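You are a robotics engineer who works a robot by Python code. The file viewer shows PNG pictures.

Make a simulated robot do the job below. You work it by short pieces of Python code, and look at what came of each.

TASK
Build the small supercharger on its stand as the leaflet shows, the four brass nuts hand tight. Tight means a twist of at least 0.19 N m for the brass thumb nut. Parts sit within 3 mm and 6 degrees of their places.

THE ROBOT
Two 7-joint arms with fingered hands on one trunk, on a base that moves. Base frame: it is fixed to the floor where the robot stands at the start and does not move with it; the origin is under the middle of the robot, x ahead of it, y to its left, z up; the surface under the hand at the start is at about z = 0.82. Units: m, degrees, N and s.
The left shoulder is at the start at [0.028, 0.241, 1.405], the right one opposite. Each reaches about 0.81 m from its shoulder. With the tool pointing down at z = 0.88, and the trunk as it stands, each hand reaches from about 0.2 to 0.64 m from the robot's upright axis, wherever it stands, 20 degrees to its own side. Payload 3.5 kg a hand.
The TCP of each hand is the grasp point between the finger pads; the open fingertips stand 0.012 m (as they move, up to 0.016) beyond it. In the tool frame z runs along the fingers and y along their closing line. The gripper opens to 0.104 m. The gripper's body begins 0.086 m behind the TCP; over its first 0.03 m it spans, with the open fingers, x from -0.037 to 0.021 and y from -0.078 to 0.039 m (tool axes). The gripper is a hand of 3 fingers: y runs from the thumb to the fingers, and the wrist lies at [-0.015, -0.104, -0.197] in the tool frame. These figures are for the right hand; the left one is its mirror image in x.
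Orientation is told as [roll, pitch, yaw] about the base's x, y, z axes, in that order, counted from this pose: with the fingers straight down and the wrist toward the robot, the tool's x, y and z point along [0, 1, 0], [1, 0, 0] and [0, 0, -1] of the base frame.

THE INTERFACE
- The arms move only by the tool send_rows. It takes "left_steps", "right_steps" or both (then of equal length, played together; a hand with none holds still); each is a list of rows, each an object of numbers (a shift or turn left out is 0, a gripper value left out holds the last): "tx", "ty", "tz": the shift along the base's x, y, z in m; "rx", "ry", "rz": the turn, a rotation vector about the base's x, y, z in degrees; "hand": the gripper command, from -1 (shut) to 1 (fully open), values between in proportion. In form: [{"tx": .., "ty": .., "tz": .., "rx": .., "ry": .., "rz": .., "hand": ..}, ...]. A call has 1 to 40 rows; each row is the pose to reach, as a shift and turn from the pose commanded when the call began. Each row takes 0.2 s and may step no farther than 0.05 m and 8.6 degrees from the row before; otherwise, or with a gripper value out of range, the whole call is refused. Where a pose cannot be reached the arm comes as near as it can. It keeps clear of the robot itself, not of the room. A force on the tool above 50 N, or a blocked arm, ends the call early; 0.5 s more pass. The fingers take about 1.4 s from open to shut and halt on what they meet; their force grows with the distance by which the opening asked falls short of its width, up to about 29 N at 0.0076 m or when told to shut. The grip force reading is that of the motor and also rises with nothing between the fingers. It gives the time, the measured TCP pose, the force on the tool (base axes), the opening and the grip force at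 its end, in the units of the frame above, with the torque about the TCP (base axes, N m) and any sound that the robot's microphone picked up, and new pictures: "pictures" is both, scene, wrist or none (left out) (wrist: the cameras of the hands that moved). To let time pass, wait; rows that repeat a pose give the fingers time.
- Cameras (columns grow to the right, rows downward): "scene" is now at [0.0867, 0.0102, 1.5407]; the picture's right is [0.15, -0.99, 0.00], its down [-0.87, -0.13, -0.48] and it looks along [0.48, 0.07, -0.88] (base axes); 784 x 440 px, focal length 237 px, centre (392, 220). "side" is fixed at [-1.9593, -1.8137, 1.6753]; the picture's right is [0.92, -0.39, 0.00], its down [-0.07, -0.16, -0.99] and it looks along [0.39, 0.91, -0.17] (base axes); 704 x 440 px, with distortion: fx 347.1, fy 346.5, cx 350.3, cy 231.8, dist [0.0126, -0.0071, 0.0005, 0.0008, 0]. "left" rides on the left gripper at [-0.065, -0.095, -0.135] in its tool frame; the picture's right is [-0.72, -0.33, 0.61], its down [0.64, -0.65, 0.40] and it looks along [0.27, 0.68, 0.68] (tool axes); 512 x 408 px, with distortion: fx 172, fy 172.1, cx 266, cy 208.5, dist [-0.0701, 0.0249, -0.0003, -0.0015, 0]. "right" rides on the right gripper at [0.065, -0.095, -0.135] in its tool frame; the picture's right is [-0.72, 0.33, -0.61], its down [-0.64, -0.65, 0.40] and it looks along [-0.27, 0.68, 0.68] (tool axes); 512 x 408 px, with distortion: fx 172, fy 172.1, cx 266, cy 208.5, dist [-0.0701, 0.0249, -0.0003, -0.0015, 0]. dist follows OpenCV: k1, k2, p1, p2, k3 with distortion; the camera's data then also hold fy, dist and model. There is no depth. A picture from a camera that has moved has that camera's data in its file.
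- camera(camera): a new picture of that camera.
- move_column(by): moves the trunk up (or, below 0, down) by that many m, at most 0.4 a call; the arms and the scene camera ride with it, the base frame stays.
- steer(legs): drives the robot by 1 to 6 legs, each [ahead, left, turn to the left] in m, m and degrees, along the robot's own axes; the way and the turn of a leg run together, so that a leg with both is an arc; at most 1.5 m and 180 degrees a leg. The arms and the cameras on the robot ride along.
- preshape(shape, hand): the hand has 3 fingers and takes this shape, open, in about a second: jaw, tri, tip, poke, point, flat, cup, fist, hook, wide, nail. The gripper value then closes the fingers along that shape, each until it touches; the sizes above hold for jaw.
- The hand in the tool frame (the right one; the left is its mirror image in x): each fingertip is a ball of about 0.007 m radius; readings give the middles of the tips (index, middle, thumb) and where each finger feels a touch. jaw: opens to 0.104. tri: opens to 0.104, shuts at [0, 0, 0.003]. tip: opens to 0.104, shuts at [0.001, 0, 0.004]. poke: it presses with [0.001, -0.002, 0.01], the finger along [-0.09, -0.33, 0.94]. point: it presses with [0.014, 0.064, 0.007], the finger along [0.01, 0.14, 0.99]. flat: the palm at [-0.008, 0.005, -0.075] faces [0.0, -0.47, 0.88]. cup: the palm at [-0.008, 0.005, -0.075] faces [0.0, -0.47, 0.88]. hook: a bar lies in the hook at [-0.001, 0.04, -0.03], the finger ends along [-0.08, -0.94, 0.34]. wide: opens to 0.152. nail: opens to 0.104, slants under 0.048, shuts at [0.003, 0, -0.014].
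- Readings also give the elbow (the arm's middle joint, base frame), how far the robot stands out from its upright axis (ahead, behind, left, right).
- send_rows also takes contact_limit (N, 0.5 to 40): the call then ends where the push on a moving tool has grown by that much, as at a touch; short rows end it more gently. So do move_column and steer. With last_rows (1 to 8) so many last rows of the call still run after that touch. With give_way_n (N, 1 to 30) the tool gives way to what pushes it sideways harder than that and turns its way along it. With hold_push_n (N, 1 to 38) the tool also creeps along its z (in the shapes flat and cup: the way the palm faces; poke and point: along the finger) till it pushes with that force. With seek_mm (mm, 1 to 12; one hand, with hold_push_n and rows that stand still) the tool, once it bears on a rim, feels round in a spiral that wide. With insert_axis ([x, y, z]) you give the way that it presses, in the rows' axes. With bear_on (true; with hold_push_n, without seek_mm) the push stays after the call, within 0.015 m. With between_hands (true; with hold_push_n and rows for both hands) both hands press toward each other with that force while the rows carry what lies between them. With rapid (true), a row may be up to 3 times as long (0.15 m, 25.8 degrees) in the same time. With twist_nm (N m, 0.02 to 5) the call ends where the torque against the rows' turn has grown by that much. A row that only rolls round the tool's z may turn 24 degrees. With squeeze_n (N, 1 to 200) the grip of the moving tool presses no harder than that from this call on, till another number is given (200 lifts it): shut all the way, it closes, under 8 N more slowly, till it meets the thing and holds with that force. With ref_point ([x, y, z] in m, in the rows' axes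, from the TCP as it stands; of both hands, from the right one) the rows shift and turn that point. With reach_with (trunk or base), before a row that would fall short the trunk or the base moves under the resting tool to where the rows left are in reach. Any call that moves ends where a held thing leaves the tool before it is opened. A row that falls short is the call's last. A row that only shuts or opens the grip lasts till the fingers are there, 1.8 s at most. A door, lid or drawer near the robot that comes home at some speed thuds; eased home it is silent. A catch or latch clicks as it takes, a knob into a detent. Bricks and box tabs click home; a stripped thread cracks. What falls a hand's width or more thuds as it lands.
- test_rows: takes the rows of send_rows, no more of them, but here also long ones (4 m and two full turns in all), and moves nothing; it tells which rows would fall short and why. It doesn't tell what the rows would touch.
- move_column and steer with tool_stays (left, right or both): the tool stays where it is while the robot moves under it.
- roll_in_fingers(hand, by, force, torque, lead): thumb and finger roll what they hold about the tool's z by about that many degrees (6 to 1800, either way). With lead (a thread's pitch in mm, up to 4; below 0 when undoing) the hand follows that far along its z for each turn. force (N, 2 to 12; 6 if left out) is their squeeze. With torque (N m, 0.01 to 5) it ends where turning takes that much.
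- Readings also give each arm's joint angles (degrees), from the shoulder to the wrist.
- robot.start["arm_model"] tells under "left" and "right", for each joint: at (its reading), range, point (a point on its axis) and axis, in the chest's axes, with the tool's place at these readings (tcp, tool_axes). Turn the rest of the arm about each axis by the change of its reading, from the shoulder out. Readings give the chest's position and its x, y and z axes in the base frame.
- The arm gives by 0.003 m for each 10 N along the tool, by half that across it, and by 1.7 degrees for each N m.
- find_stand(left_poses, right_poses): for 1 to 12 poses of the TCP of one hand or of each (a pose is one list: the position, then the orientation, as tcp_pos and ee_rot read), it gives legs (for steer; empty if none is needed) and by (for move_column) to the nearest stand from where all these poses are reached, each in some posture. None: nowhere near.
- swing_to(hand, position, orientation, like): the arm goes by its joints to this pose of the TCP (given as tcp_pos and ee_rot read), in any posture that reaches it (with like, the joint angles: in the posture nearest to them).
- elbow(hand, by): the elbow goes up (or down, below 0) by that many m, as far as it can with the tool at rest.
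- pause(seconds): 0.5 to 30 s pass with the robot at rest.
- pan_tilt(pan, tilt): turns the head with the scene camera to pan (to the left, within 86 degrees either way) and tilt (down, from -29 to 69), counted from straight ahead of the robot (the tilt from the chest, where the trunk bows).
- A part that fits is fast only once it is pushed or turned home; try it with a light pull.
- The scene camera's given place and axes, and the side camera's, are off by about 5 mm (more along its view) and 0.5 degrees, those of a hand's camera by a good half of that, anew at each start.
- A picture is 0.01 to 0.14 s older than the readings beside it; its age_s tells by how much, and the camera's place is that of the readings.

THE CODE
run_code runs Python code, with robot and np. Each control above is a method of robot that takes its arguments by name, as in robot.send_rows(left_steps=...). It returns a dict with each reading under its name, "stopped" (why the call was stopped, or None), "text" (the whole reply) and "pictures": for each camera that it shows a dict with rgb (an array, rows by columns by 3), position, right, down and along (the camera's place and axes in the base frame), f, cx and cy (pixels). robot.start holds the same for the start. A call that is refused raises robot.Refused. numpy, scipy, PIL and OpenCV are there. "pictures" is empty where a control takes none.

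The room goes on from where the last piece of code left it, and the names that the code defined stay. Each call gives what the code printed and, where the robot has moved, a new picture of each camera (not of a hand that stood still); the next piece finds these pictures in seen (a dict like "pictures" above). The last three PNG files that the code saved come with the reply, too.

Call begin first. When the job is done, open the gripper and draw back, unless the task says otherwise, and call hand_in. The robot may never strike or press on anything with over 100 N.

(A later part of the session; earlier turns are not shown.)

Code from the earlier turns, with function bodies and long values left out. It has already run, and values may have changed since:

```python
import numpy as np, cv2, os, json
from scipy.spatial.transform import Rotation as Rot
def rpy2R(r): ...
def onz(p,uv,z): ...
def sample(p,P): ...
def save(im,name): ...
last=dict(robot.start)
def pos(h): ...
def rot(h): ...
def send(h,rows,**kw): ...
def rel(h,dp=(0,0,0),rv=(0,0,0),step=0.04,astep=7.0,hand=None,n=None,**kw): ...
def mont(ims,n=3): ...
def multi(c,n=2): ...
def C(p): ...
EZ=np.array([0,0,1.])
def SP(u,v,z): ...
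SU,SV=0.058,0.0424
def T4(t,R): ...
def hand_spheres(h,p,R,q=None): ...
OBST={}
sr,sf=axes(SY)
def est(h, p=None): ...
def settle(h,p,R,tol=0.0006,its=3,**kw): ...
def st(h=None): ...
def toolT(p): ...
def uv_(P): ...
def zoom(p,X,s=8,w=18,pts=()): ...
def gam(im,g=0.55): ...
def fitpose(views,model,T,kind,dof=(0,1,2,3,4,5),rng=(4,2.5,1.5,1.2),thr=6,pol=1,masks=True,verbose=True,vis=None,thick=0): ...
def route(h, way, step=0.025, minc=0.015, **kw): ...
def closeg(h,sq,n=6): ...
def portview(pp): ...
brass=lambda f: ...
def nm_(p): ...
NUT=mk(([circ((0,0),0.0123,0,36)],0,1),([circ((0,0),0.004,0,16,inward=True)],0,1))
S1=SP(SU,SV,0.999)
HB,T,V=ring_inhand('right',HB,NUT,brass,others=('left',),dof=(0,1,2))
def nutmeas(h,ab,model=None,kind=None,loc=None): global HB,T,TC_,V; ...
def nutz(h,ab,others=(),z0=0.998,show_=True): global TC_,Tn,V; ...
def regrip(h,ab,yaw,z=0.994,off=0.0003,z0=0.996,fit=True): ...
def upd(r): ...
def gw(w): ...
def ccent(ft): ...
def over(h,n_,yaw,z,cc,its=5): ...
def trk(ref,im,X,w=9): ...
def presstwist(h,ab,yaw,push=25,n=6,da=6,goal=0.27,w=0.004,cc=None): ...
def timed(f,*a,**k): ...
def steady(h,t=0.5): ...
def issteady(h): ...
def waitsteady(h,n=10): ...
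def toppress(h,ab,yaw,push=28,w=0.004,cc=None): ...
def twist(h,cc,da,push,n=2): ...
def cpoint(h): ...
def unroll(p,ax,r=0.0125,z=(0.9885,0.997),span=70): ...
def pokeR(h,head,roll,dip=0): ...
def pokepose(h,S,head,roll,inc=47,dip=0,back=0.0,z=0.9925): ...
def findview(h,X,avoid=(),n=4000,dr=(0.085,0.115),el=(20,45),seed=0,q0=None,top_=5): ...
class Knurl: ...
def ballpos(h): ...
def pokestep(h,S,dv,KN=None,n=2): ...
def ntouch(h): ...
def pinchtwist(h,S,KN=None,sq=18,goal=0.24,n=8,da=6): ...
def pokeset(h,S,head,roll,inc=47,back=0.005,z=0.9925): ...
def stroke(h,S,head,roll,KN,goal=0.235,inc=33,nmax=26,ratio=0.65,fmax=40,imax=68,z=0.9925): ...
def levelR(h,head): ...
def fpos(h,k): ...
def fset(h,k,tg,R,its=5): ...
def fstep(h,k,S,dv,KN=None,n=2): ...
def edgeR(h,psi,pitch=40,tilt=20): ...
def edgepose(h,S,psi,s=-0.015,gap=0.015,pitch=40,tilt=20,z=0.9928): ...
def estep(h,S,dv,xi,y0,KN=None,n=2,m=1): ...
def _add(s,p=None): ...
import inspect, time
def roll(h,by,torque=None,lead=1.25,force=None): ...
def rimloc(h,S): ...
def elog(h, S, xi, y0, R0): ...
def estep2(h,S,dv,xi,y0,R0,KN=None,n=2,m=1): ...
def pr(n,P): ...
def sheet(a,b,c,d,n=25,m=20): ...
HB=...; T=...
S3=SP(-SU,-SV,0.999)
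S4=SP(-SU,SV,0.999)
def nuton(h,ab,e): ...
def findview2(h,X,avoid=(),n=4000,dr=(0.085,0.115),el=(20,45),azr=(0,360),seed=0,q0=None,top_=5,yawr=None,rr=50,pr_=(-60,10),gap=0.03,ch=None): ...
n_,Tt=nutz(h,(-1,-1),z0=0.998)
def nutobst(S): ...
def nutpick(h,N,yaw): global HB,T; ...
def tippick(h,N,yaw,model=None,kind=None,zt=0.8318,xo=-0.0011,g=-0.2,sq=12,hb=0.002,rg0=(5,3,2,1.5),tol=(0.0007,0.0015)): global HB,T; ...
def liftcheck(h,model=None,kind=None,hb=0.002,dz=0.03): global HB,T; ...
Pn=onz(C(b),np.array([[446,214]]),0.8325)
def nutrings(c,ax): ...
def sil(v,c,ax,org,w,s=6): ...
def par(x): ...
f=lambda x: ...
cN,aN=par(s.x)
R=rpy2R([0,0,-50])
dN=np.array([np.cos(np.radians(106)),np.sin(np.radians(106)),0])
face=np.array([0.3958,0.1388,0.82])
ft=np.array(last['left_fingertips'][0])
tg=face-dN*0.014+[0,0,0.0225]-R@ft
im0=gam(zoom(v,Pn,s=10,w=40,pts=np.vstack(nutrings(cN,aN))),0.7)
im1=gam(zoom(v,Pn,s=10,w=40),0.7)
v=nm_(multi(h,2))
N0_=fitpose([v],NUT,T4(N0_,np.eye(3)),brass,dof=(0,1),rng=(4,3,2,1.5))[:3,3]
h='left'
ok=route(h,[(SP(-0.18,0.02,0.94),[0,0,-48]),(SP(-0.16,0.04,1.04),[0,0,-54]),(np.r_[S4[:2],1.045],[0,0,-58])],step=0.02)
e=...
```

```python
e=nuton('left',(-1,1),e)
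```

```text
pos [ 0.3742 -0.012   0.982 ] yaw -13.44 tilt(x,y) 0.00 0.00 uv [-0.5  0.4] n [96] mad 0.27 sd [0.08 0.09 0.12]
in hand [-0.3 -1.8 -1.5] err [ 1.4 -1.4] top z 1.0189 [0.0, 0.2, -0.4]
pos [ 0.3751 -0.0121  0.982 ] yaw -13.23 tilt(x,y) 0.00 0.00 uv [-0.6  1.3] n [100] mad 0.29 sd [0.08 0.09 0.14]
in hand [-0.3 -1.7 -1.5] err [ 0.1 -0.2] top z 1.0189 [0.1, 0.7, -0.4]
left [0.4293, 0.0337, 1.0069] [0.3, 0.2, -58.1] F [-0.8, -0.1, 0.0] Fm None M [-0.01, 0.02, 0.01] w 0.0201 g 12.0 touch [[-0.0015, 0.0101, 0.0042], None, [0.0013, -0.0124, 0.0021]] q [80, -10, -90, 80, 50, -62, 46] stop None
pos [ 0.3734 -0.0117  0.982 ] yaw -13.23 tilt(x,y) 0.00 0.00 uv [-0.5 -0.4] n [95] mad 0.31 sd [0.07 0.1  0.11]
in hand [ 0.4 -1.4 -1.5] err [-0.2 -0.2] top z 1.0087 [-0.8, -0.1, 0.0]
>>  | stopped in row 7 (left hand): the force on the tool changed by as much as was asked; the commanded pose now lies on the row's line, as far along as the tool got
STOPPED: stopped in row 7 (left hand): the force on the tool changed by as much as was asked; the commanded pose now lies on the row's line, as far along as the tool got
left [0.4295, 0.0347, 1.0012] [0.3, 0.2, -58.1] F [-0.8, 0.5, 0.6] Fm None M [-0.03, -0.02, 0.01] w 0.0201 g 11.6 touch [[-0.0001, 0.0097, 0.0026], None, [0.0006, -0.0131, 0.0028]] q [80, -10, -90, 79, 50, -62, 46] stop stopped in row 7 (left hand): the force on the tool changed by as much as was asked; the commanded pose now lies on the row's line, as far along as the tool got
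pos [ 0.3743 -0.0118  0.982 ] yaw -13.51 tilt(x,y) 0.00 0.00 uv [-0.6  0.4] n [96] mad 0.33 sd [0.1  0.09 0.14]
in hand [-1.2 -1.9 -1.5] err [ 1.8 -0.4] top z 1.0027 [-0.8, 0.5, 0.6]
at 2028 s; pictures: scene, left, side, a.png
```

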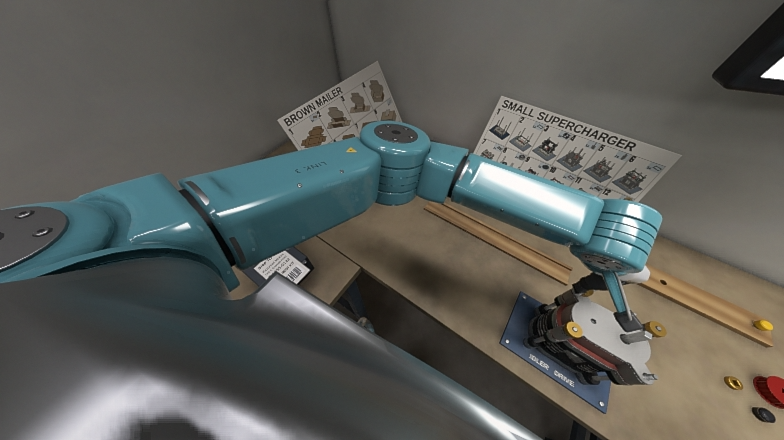

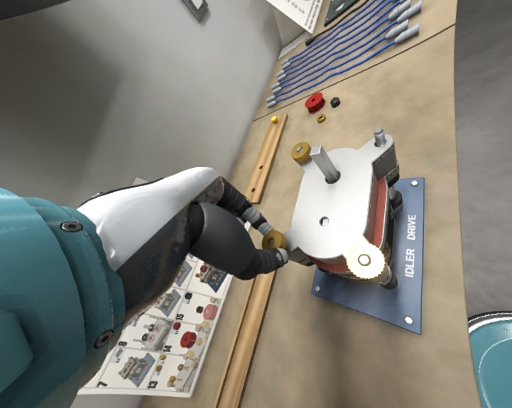

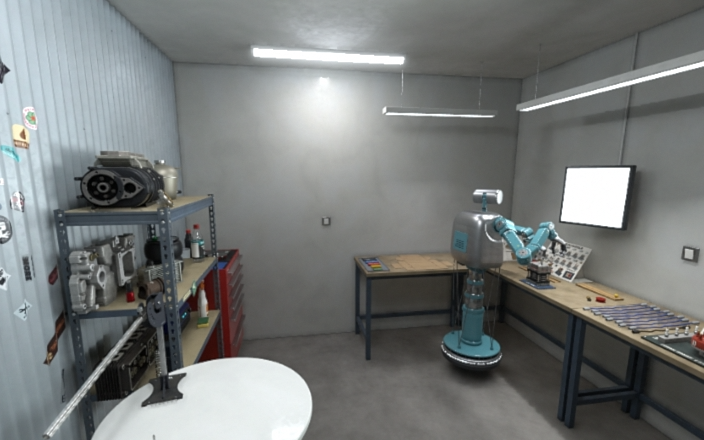

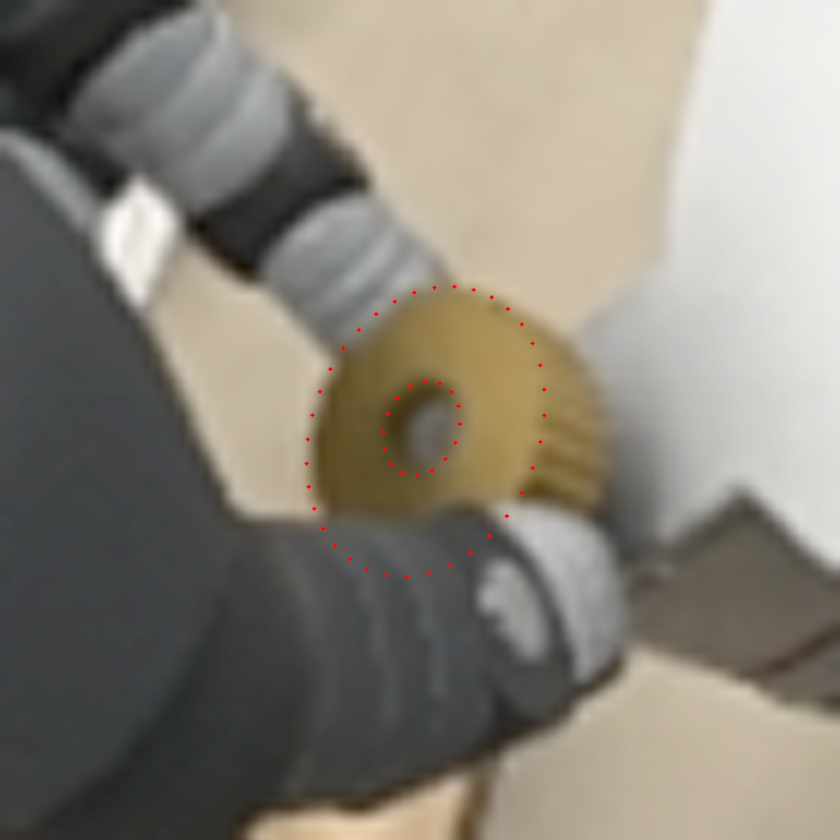

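```python
def rundown(h,ab,plan=(360,330,120,100,100,100,100)):
    global n_,Tt
    z0=1.001;tot=0
    for by in plan:
        t0=time.time();s0=last['time'];r=roll(h,by);ratio=(time.time()-t0)/(last['time']-s0);tot+=by
        n_,Tt=nutz(h,ab,z0=max(0.997,1.0015-tot/360*0.00125));print('total',tot,'ratio %.1f'%ratio)
        if ratio>4 or r['stopped']: break
        d=n_-Tt[:3,3]-Tt[:3,:3]@np.array([-0.0003*(1 if h=='left' else -1),0.0,-0.002])
        if np.linalg.norm(d)>0.0012: rel(h,d*0.6)
rel('left',[0,0,-0.0008]);rundown('left',(-1,1),plan=(360,330))
```

```text
>>  | fingers rolled: 358.0 | strokes: 11
[wall 24 sim 22.4]
left [0.4307, 0.0351, 0.9995] [0.2, 0.2, -58.0] F [-0.5, -0.1, -0.1] Fm None M [0.0, -0.02, -0.04] w 0.0307 g 0.0 touch None q [79, -10, -91, 79, 50, -62, 46] stop None
nut top 0.9996 score 31 axis in hand [-0.3 -1.4  0. ]
total 360 ratio 1.1
>>  | fingers rolled: 330.0 | strokes: 11
[wall 84 sim 24.8]
left [0.4312, 0.0346, 0.9975] [0.3, 0.2, -58.1] F [-0.9, -0.1, -0.1] Fm [0.07, -0.14, 0.21] M [0.0, -0.03, 0.01] w 0.0249 g 0.1 touch None q [79, -10, -91, 79, 49, -61, 46] stop None
nut top 0.9979 score 26 axis in hand [-1.1 -1.1 -2. ]
total 690 ratio 3.4
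at 2077 s; pictures: scene, left, side, a.png
```

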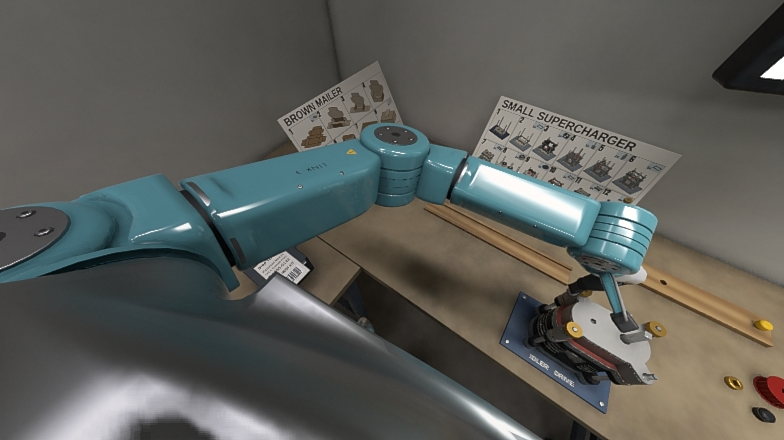

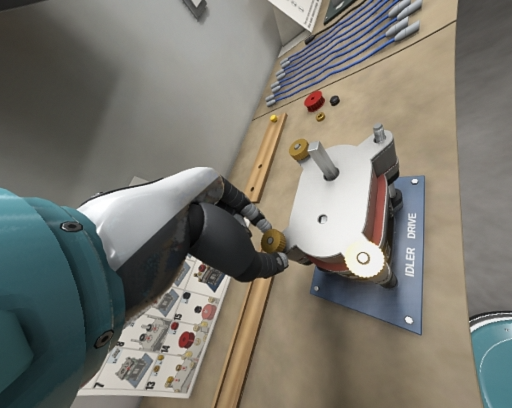

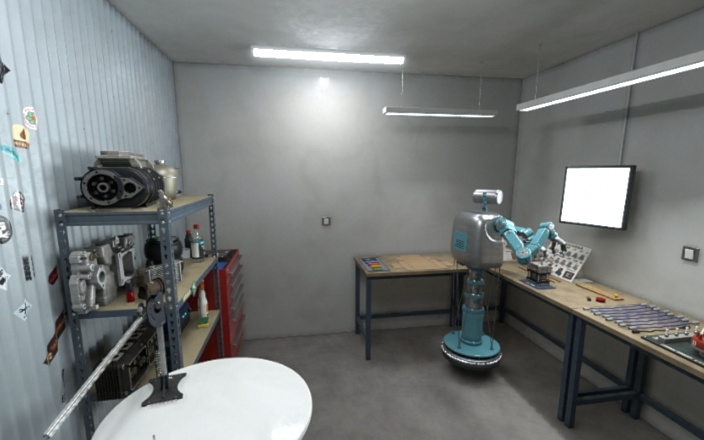

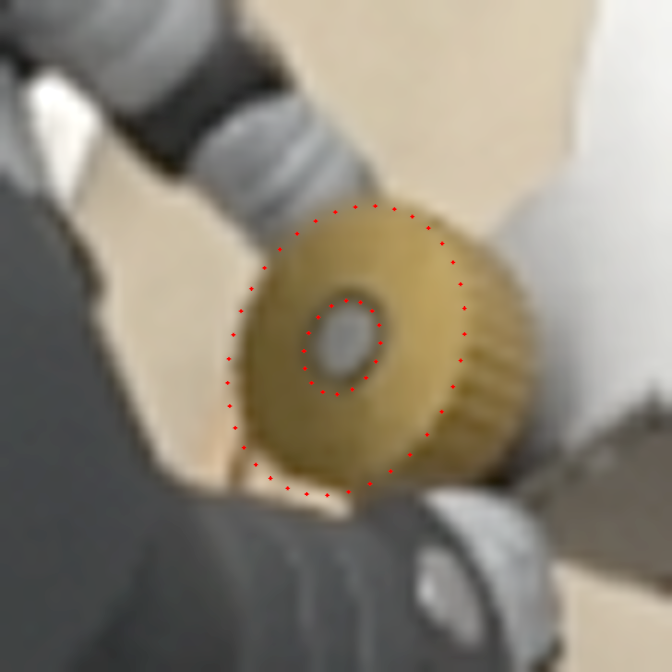

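```python
h='left'
send(h,[{'hand':-0.2,'tz':0.004},{'hand':-0.2,'tz':0.015},{'hand':-0.2,'tz':0.035},{'hand':-0.2,'tz':0.06}]);st(h)
OBST['nuts']=np.vstack([nutobst(S1),nutobst(S3),nutobst(S4)])
VT=[multi(h,3)]
av=hand_spheres('right',pos('right'),rot('right'),np.array(last['right_joint angles']))
out=findview2('left',SP(-0.06,0,0.98),avoid=av,n=5000,dr=(0.09,0.12),el=(-3,8),azr=(55,100),yawr=(-120,10))
```

```text
left [0.4291, 0.0349, 1.0569] [0.3, 0.1, -58.1] F [0.4, -0.1, 0.1] Fm None M [-0.03, 0.0, -0.05] w 0.042 g 0.0 touch None q [84, -10, -85, 82, 54, -68, 44] stop None
[1744 1223  384  384  342    0    0]
0.09 [0.497 0.041 0.896] [-36. -24. -28.] [ 33.  -3. -58.  69.  12. -18.  46.] [425. 142.] 0.033 cam uv [-0.145 -0.028  0.992] el 8 az 95
0.091 [0.509 0.034 0.912] [ -2. -32. -60.] [ 48.  -1. -75.  69.   9. -20.  36.] [341.  81.] 0.035 cam uv [-0.147 -0.028  0.979] el -0 az 94
0.093 [0.495 0.039 0.888] [-24. -27. -41.] [ 41.  -1. -67.  67.  17. -17.  40.] [381.  90.] 0.034 cam uv [-0.148 -0.03   0.979] el -0 az 95
0.094 [0.48  0.044 0.868] [-21. -19. -48.] [ 51.  -0. -82.  64.  32. -20.  41.] [353.  64.] 0.024 cam uv [-0.149 -0.029  0.979] el -1 az 95
0.093 [0.518 0.037 0.894] [-15. -26. -51.] [ 52.  -2. -79.  61.  28. -16.  37.] [433.  47.] 0.047 cam uv [-0.152 -0.007  0.985] el 3 az 81
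at 2078 s; pictures: scene, left, side
```

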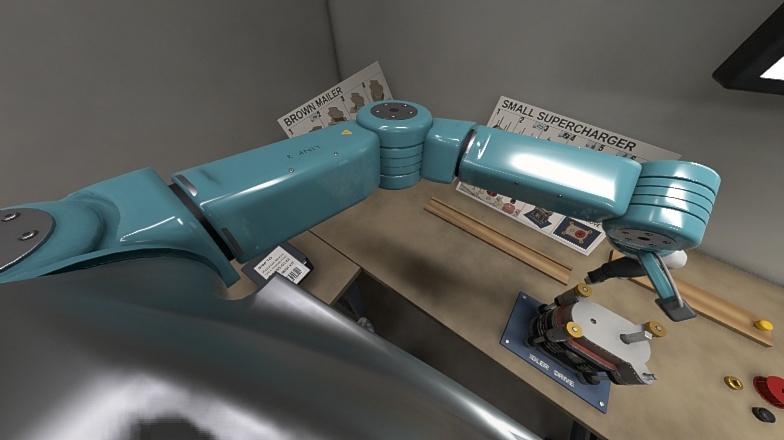

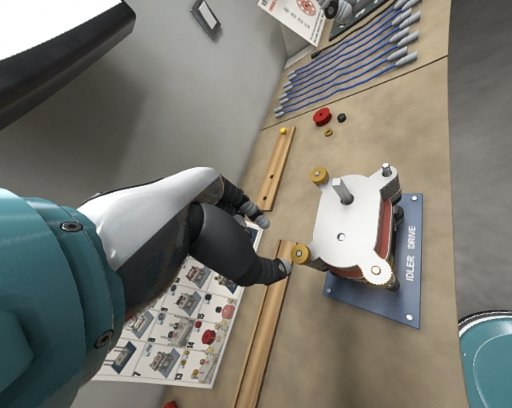

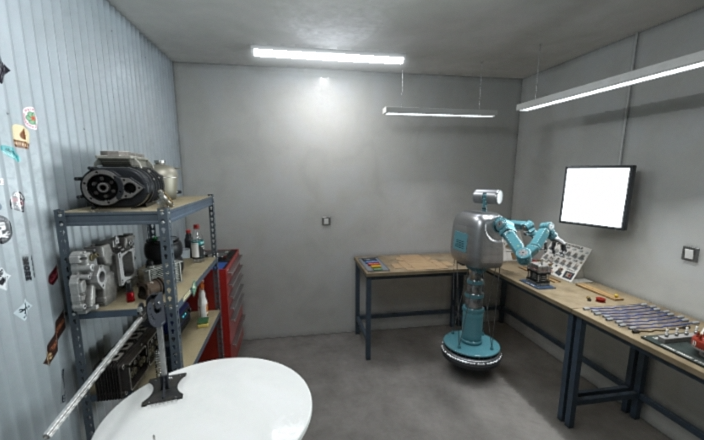

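```python
h='left';o=out[1]
ok=route(h,[(SP(-0.16,0.09,1.06),[0,0,-58]),(SP(-0.15,0.14,0.94),o[3]),(o[2]+[0,0.005,0.004],o[3])],step=0.025,minc=0.02);st(h)
p=multi(h,4);VT.append(p);q=C(p);print(uv_(q['position']))
def vplane(q,o,ex,su,z0,z1,res=0.0001):
    us=np.arange(-su,su,res);zs=np.arange(z1,z0,-res);U,Z=np.meshgrid(us,zs);P=np.r_[o[:2],0]+U.reshape(-1,1)*ex+Z.reshape(-1,1)*EZ
    return sample(q,P).reshape(len(zs),len(us),3)
im=vplane(q,SP(-SU,0,0),-sf,0.075,0.92,1.01);save(gam(im,0.7),'a.png')
```

```text
worst (0.037, 'nuts', 4, array([0.509, 0.039, 0.916]))
goto err [-0.0037 -0.0024  0.0017] [0.1 0.1 0.2]
left [0.5076, 0.0364, 0.9165] [-1.6, -31.7, -60.4] F [0.9, 0.8, -0.7] Fm None M [0.0, -0.04, -0.01] w 0.042 g 0.0 touch None q [49, 0, -77, 71, 8, -20, 40] stop None
[-0.147  -0.0295  0.9818]
at 2082 s; pictures: scene, left, side, a.png
```

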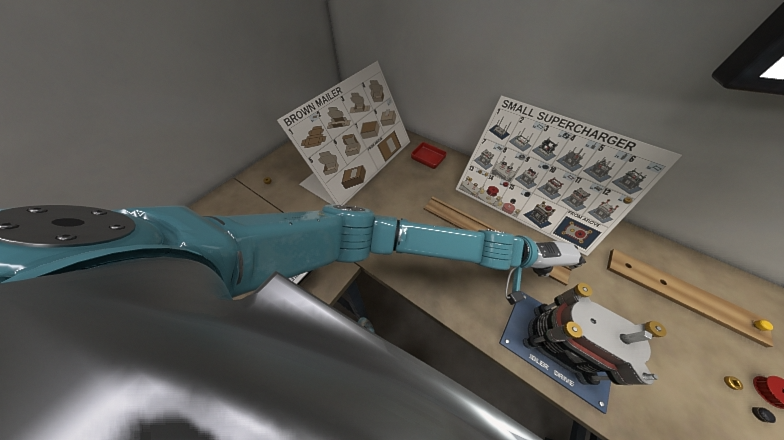

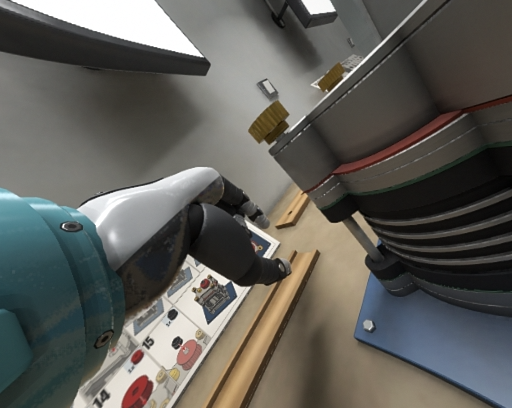

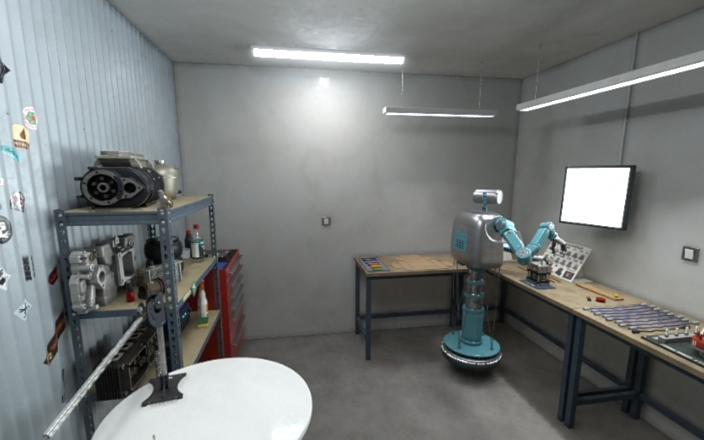

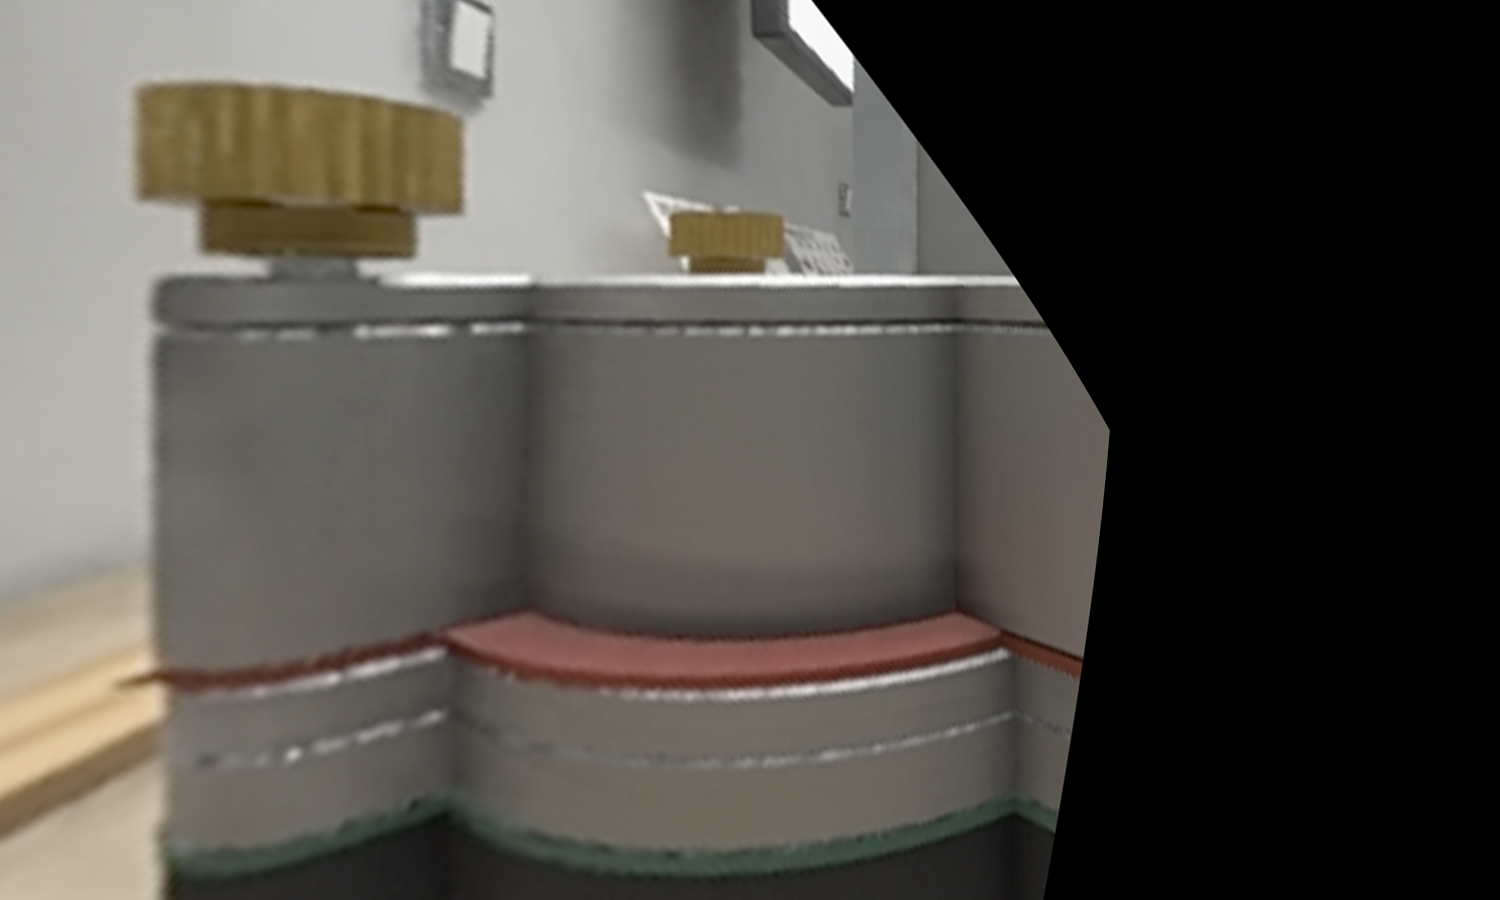

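```python
out=findview2('left',np.r_[S3[:2],0.984],avoid=av,n=3000,dr=(0.09,0.13),el=(-1,1),azr=(55,130),yawr=(-120,-30),top_=8)
```

```text
[1764  990  163  163  163    0    0]
0.091 [0.489 0.029 0.958] [ -5. -47. -58.] [ 34.  -0. -62.  77.  -5.  -9.  35.] [425.  91.] 0.024 cam uv [-0.148 -0.053  0.984] el -0 az 83
0.091 [0.457 0.059 0.897] [-20. -29. -38.] [ 29.   1. -63.  83.  -7. -29.  50.] [372.  88.] 0.021 cam uv [-0.14  -0.082  0.983] el -1 az 103
0.092 [0.491 0.035 1.033] [ 47. -54. -97.] [ 25.  -4. -52.  85. -22.  -1.  11.] [422.  53.] 0.035 cam uv [-0.15  -0.049  0.983] el -1 az 81
0.095 [0.488 0.039 0.973] [ -6. -52. -55.] [ 27.  -1. -55.  81.  -9.  -7.  31.] [429. 115.] 0.027 cam uv [-0.151 -0.061  0.985] el 1 az 88
0.092 [0.478 0.052 0.959] [  5. -44. -57.] [ 28.   1. -62.  88. -24. -24.  42.] [370. 112.] 0.022 cam uv [-0.142 -0.081  0.985] el 1 az 101
0.093 [0.481 0.066 1.041] [ 46. -59. -86.] [  9. -11. -42.  93. -30.  -0.   3.] [430.  97.] 0.047 cam uv [-0.144 -0.077  0.985] el 1 az 99
0.094 [0.456 0.092 0.901] [  9. -20. -50.] [ 40.   2. -77.  91. -10. -58.  46.] [289.  59.] 0.02 cam uv [-0.131 -0.101  0.984] el 0 az 115
0.098 [0.482 0.059 0.937] [-21. -42. -37.] [ 22.  -2. -52.  83. -12. -16.  40.] [429. 113.] 0.031 cam uv [-0.151 -0.073  0.985] el 1 az 95
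at 2082 s; pictures: none, as the robot has not moved
```

```python
h='left';o=out[4]
ok=route(h,[(o[2]+SP(-0.02,0.01,0)-SP(0,0,0),o[3])],step=0.02,minc=0.02);st(h)
p=multi(h,4);VT.append(p);q=C(p);print(uv_(q['position']))
def nutside(q,S,su=0.025,z0=0.97,z1=1.005,res=0.00006):
    d=S-q['position'];d[2]=0;d/=np.linalg.norm(d);return gam(vplane(q,S,np.array([d[1],-d[0],0]),su,z0,z1,res),0.7)
save(mont([nutside(q,S) for S in(S3,S4,S1)]+[nutside(C(VT[1]),S4)],2),'a.png')
```

```text
worst (0.038, 'nuts', 4, array([0.5  , 0.053, 0.938]))
left [0.4927, 0.0714, 0.9593] [4.4, -44.4, -56.3] F [-0.4, 0.7, 0.5] Fm None M [0.0, 0.02, 0.02] w 0.042 g 0.0 touch None q [30, 4, -61, 89, -22, -23, 43] stop None
[-0.1595 -0.0703  0.9838]
at 2083 s; pictures: scene, left, side, a.png
```

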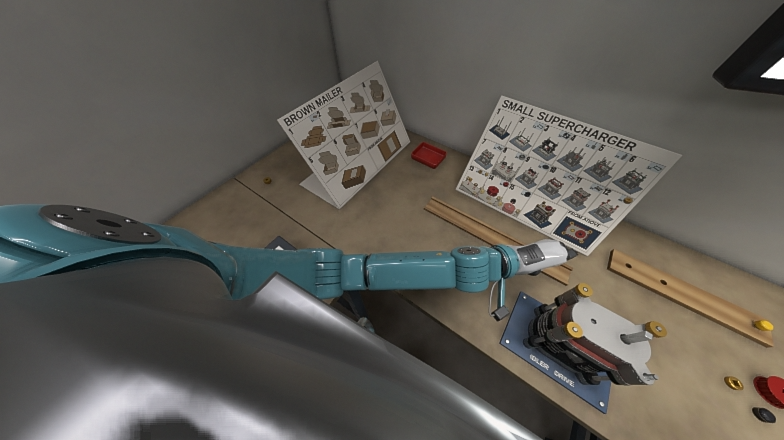

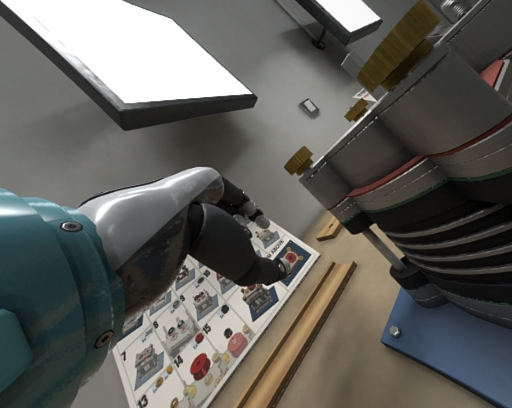

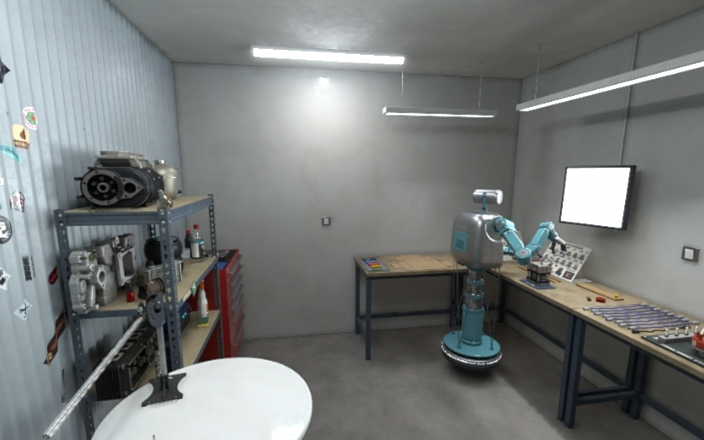

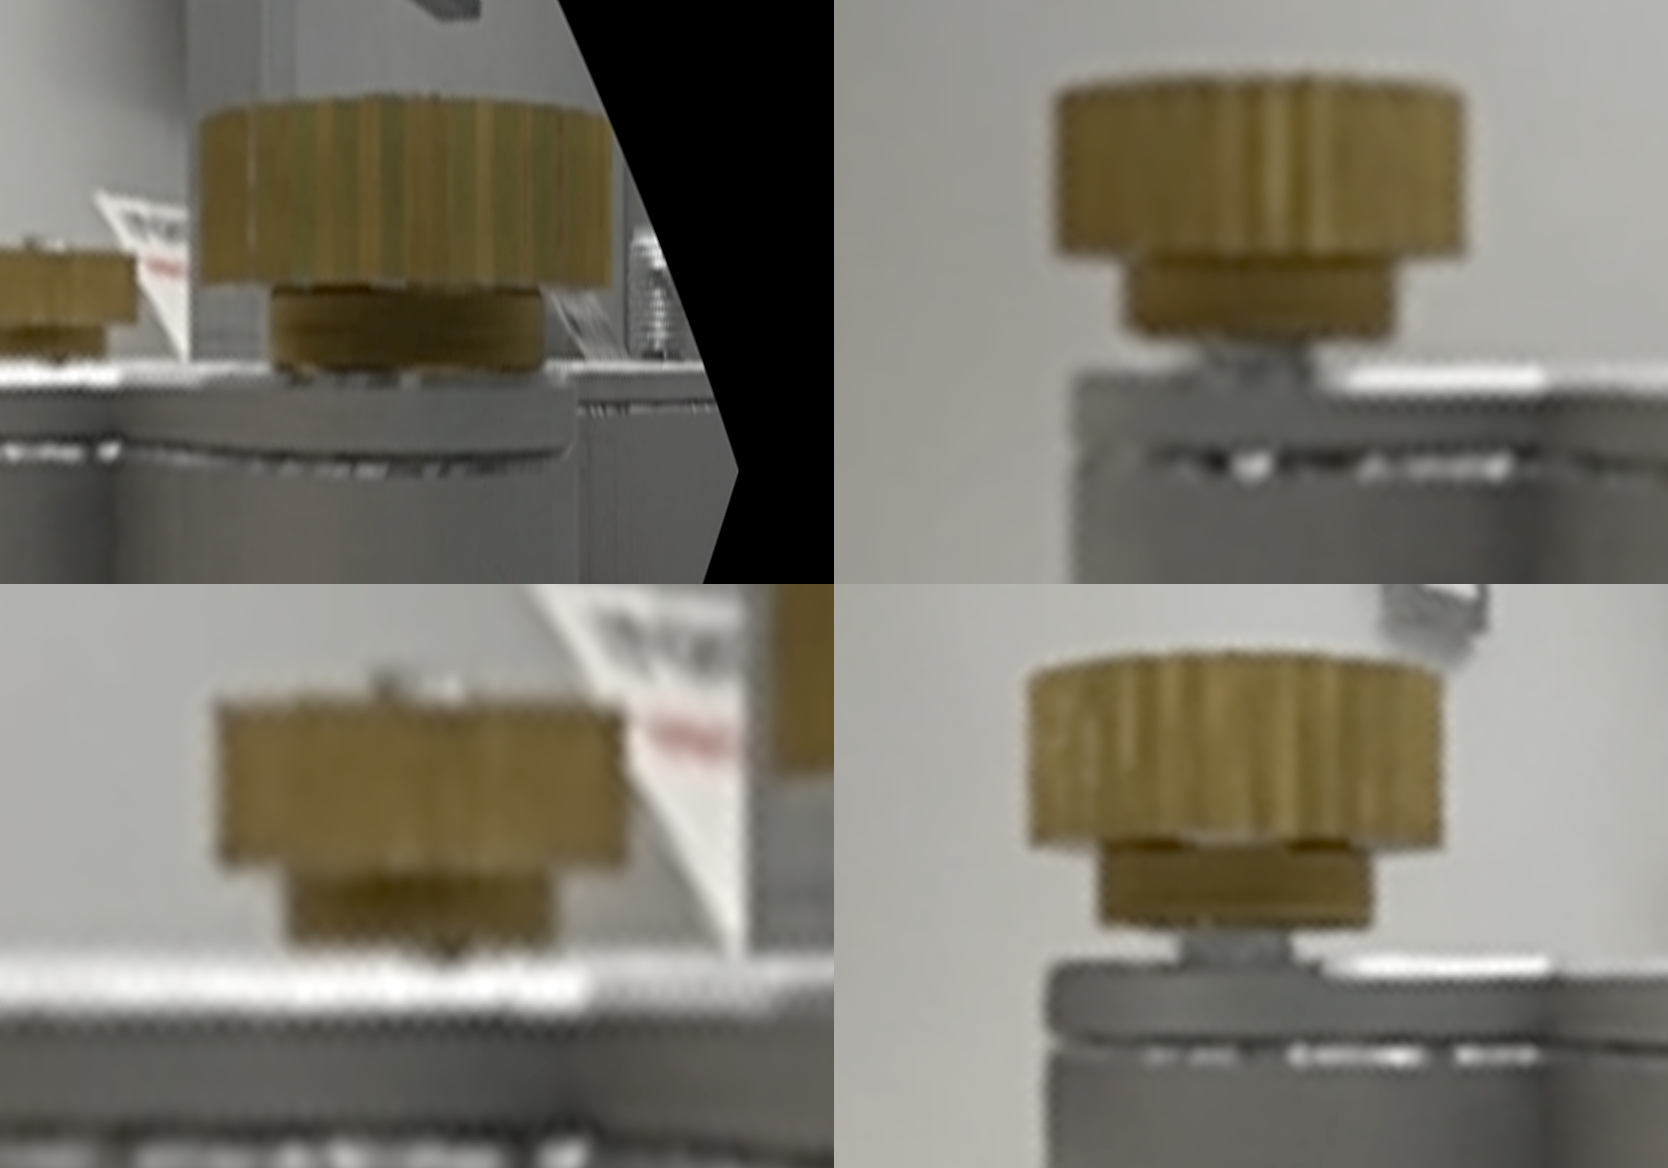

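```python
h='left'
ok=route(h,[(SP(-0.16,0.09,1.06),[0,0,-58]),(np.r_[S4[:2],1.04],[0,0,-58])],step=0.025,minc=0.02)
def hover(h,ab,yaw,z,z0,xo=0.0003):
    global n_,Tt
    R=rpy2R([0,0,yaw]);sx=1 if h=='right' else -1
    n_,Tt=nutz(h,ab,z0=z0,show_=False)
    rel(h,np.r_[n_[:2],z+0.017]-Tt[:3,3],step=0.008,contact_limit=4)
    n_,Tt=nutz(h,ab,z0=z0,show_=False)
    rel(h,np.r_[n_[:2],z+0.002]-R[:,0]*xo*sx-Tt[:3,3],step=0.005,contact_limit=4)
    n_,Tt=nutz(h,ab,z0=z0,show_=False)
    for i in range(5):
        e=np.r_[n_[:2],z]-R[:,0]*xo*sx-Tt[:3,3]
        if np.linalg.norm(e)<0.0007 or last['stopped']: break
        rel(h,e*0.6,0.7*Rot.from_matrix(R@Tt[:3,:3].T).as_rotvec(degrees=True));Tt=toolT(multi(h,1))
    print('hover err',(e*1000).round(1));st(h)
if ok:
    hover(h,(-1,1),-58,0.9998,0.9995)
    send(h,[{'hand':gw(0.031)}]*2);steady(h)
    timed(closeg,h,6);steady(h)
```

```text
worst (0.048, 'studs', 0, array([0.428, 0.034, 1.04 ]))
goto err [ 0.0016 -0.0014  0.0026] [-0.2 -0.   0.1]
nut top 0.9979 score 22 axis in hand [ 2.   0.6 39.7]
nut top 0.9973 score 25 axis in hand [-0.   0.6 21.1]
nut top 0.9976 score 24 axis in hand [-1.3 -0.6  5.2]
hover err [-0.2  0.2  0.3]
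left [0.4306, 0.0347, 0.9997] [0.0, 0.1, -58.1] F [0.8, 0.1, 0.2] Fm None M [0.02, 0.0, -0.02] w 0.0417 g 0.1 touch None q [77, -10, -88, 79, 48, -64, 44] stop None
  ratio 2.0 F [ 0.2  0.  -0.1] Fm [-0.54  0.34  0.37] M [0.02, -0.03, 0.03] g 0.0 w 0.0336 z 0.9999 None
left [0.4306, 0.0348, 0.9996] [0.1, 0.0, -58.3] F [0.3, 1.2, 0.7] Fm [0.16, 0.12, 0.06] M [0.01, 0.0, -0.03] w 0.0212 g 5.8 touch [[0.0003, 0.0114, 0.0038], None, [-0.0006, -0.0124, 0.0029]] q [77, -10, -88, 79, 48, -64, 44] stop None
[[-0.0007, 0.0151, 0.0037], [0.0079, -0.0046, -0.054], [0.0001, -0.0182, 0.0031]]
   [wall 11.6 sim 1.8]
  ratio 8.3 F [0.3 0.2 0.7] Fm [-0.44  0.66  0.01] M [-0.01, -0.01, -0.04] g 5.9 w 0.0212 z 0.9996 [1, None, 1]
at 2093 s; pictures: scene, left, side
```

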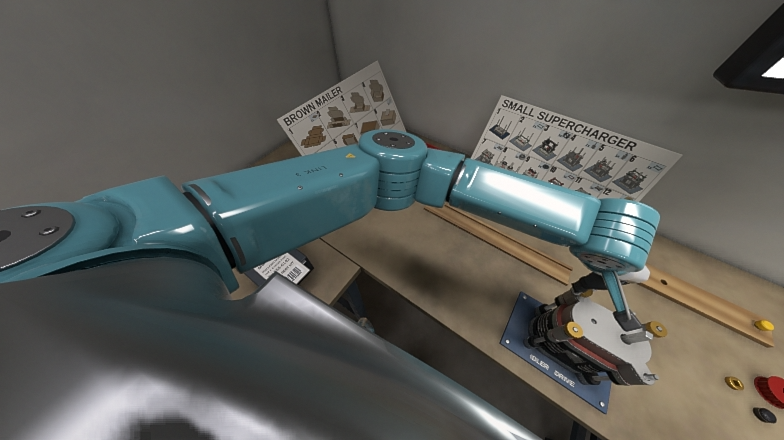

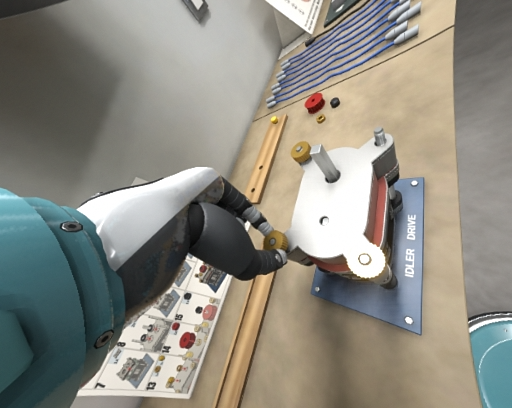

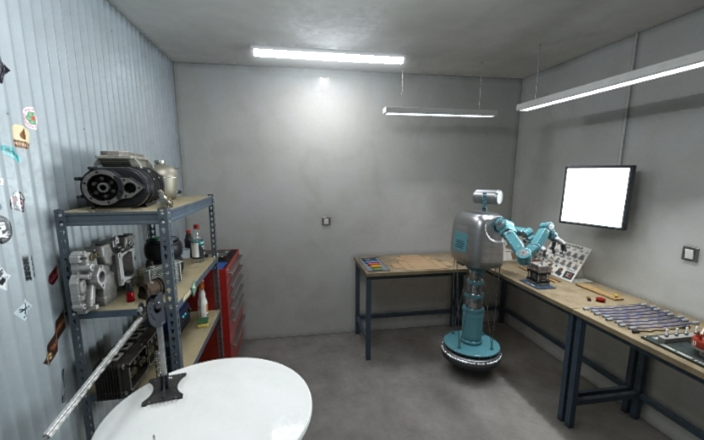

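```python
h='left'
r=roll(h,300);print([l for l in r['text'].split('\n') if not l.startswith(('left','right'))][-4:])
n_,Tt=nutz(h,(-1,1),z0=0.997)
```

```text
>>  | fingers rolled: 298.0 | strokes: 9
[wall 118 sim 18.6]
left [0.4301, 0.0347, 0.9991] [0.1, 0.1, -58.1] F [-0.8, -0.4, -0.4] Fm None M [-0.01, -0.05, 0.03] w 0.0304 g 0.0 touch None q [77, -10, -88, 79, 48, -64, 44] stop None
['head pan, tilt: [29.9, 55.0]', 'stops so far: 1, the hardest at 61 N', 'fingers rolled: 298.0', 'strokes: 9']
nut top 0.9973 score 23 axis in hand [-0.7 -2.   1.3]
at 2112 s; pictures: scene, left, side, a.png
```

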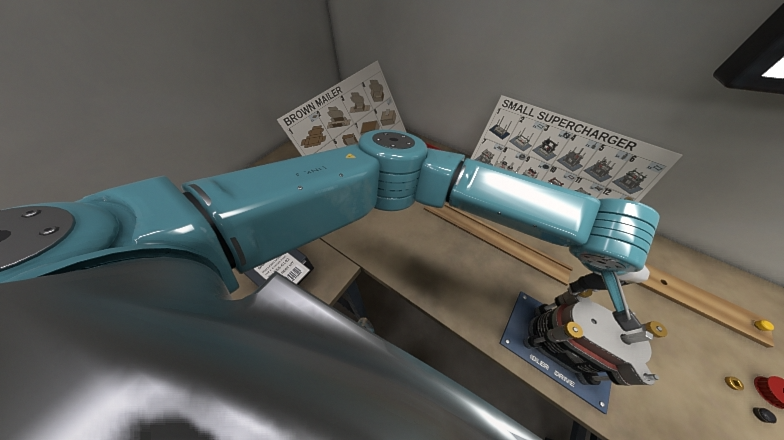

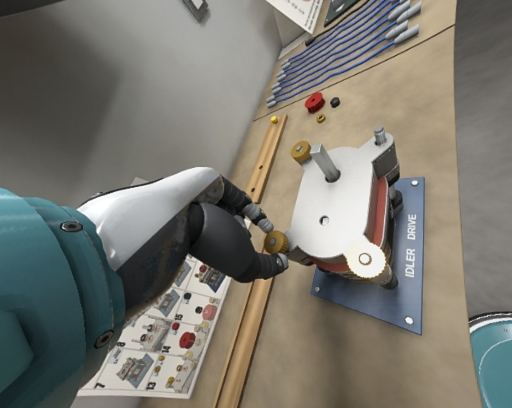

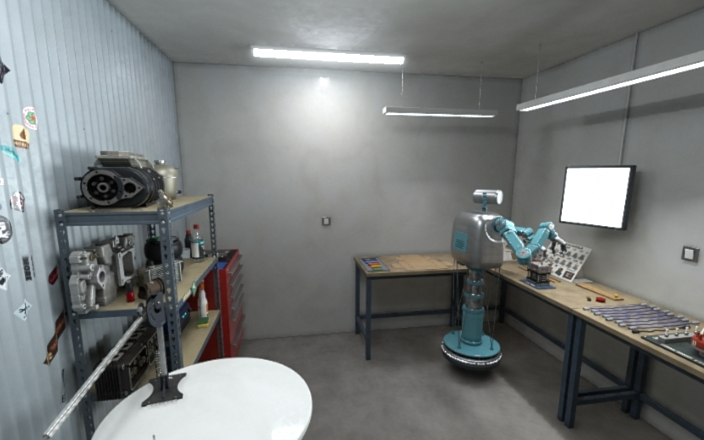

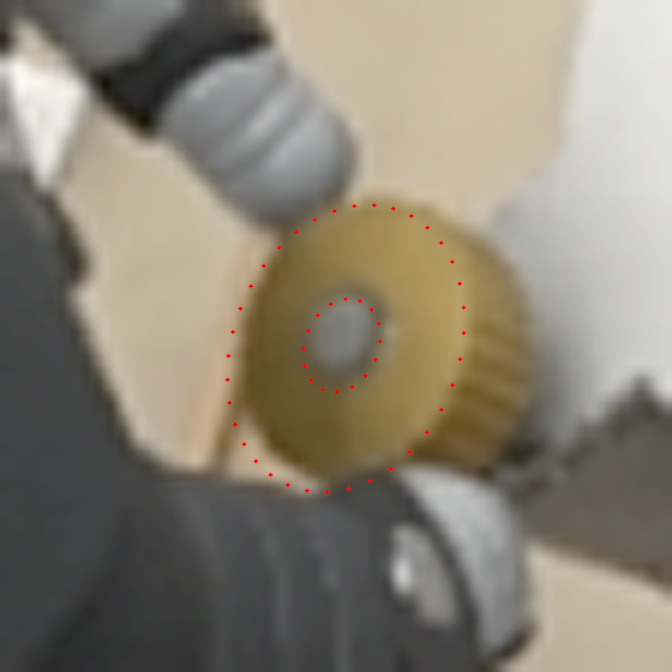

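```python
h='left'
rel(h,[0,0,-0.0015])
r=roll(h,300);print([l for l in r['text'].split('\n') if not l.startswith(('left','right'))][-4:])
n_,Tt=nutz(h,(-1,1),z0=0.997)
```

```text
>>  | fingers rolled: 298.0 | strokes: 8
[wall 257 sim 18.9]
left [0.4307, 0.0359, 0.9983] [0.3, -0.1, -58.0] F [-0.1, 0.3, 0.0] Fm [0.28, 0.14, -0.18] M [0.03, 0.04, -0.01] w 0.0304 g 0.0 touch None q [77, -10, -88, 80, 47, -64, 44] stop None
['head pan, tilt: [29.9, 55.0]', 'stops so far: 1, the hardest at 61 N', 'fingers rolled: 298.0', 'strokes: 8']
nut top 0.9966 score 23 axis in hand [-0.7 -1.   1.4]
at 2132 s; pictures: scene, side, a.png
```

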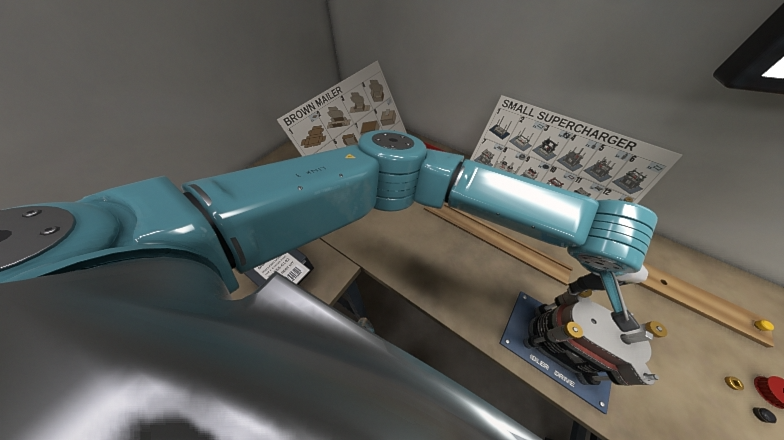

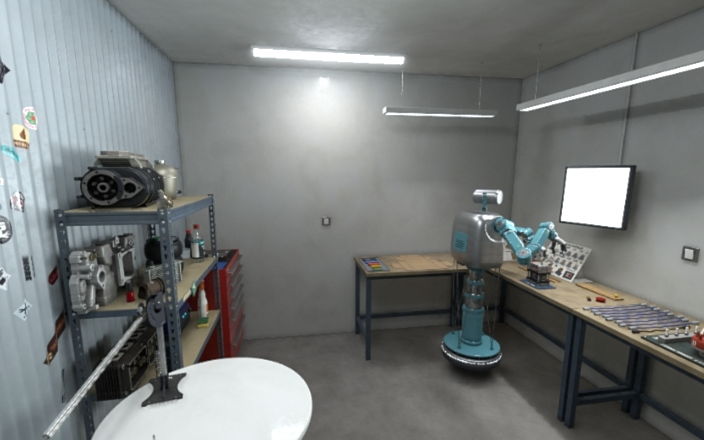

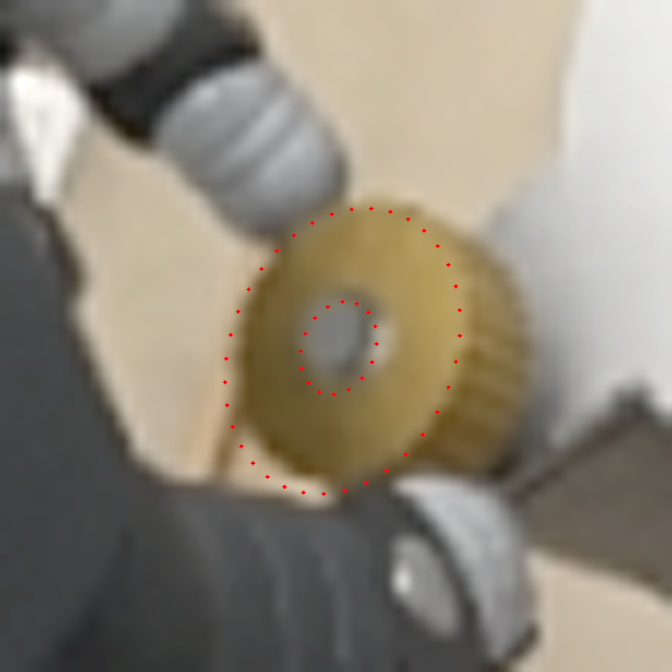

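```python
h='left'
send(h,[{'hand':gw(0.036)}]*2)
n3=SP(-SU,SV,0.997)+[0.0005,0.0005,0]
over(h,n3,-40,0.9945,np.array([-0.0005,-0.0005]))
send(h,[{'hand':gw(0.028)}]*2);steady(h)
timed(send,h,[{'hand':-1}]*2,squeeze_n=6);steady(h)
if last.get(h+'_touch') and last[h+'_touch'][0] and last[h+'_touch'][2]:
    timed(send,h,[{'hand':-1}]*2,squeeze_n=12);steady(h)
if not(last.get(h+'_touch') and last[h+'_touch'][0] and last[h+'_touch'][2]):
    send(h,[{'hand':gw(0.036)}]*2);print('let go')
st(h)
```

```text
over err [-0.2 -0.2  0.3]
left [0.4299, 0.0357, 0.9946] [0.0, 0.4, -40.4] F [0.1, -0.3, 0.3] Fm None M [0.01, 0.03, 0.02] w 0.0387 g 0.0 touch None q [76, -14, -89, 79, 39, -74, 64] stop None
  ratio 2.0 F [-0.2  0.  -0.2] Fm [-0.06 -0.02  0.03] M [-0.01, 0.0, 0.01] g 0.0 w 0.0309 z 0.9948 None
   [wall 21.6 sim 1.5]
  ratio 20.7 F [0.9 0.7 0.5] Fm [ 0.01 -0.22  0.  ] M [0.01, -0.04, -0.01] g 6.4 w 0.0206 z 0.9945 [1, None, 1]
   [wall 17.1 sim 0.9]
  ratio 18.8 F [-0.6 -1.6  0.9] Fm [-0.25 -0.45  1.34] M [0.01, 0.01, 0.01] g 12.1 w 0.0187 z 0.9951 [1, None, 1]
left [0.4296, 0.0376, 0.9951] [0.1, 0.4, -40.4] F [-0.6, -1.6, 0.9] Fm [-0.25, -0.45, 1.34] M [0.01, 0.01, 0.01] w 0.0187 g 12.1 touch [[-0.0011, 0.0125, 0.0024], None, [0.0001, -0.0112, 0.0013]] q [76, -14, -89, 79, 39, -74, 64] stop None
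at 2140 s; pictures: scene, left, side
```

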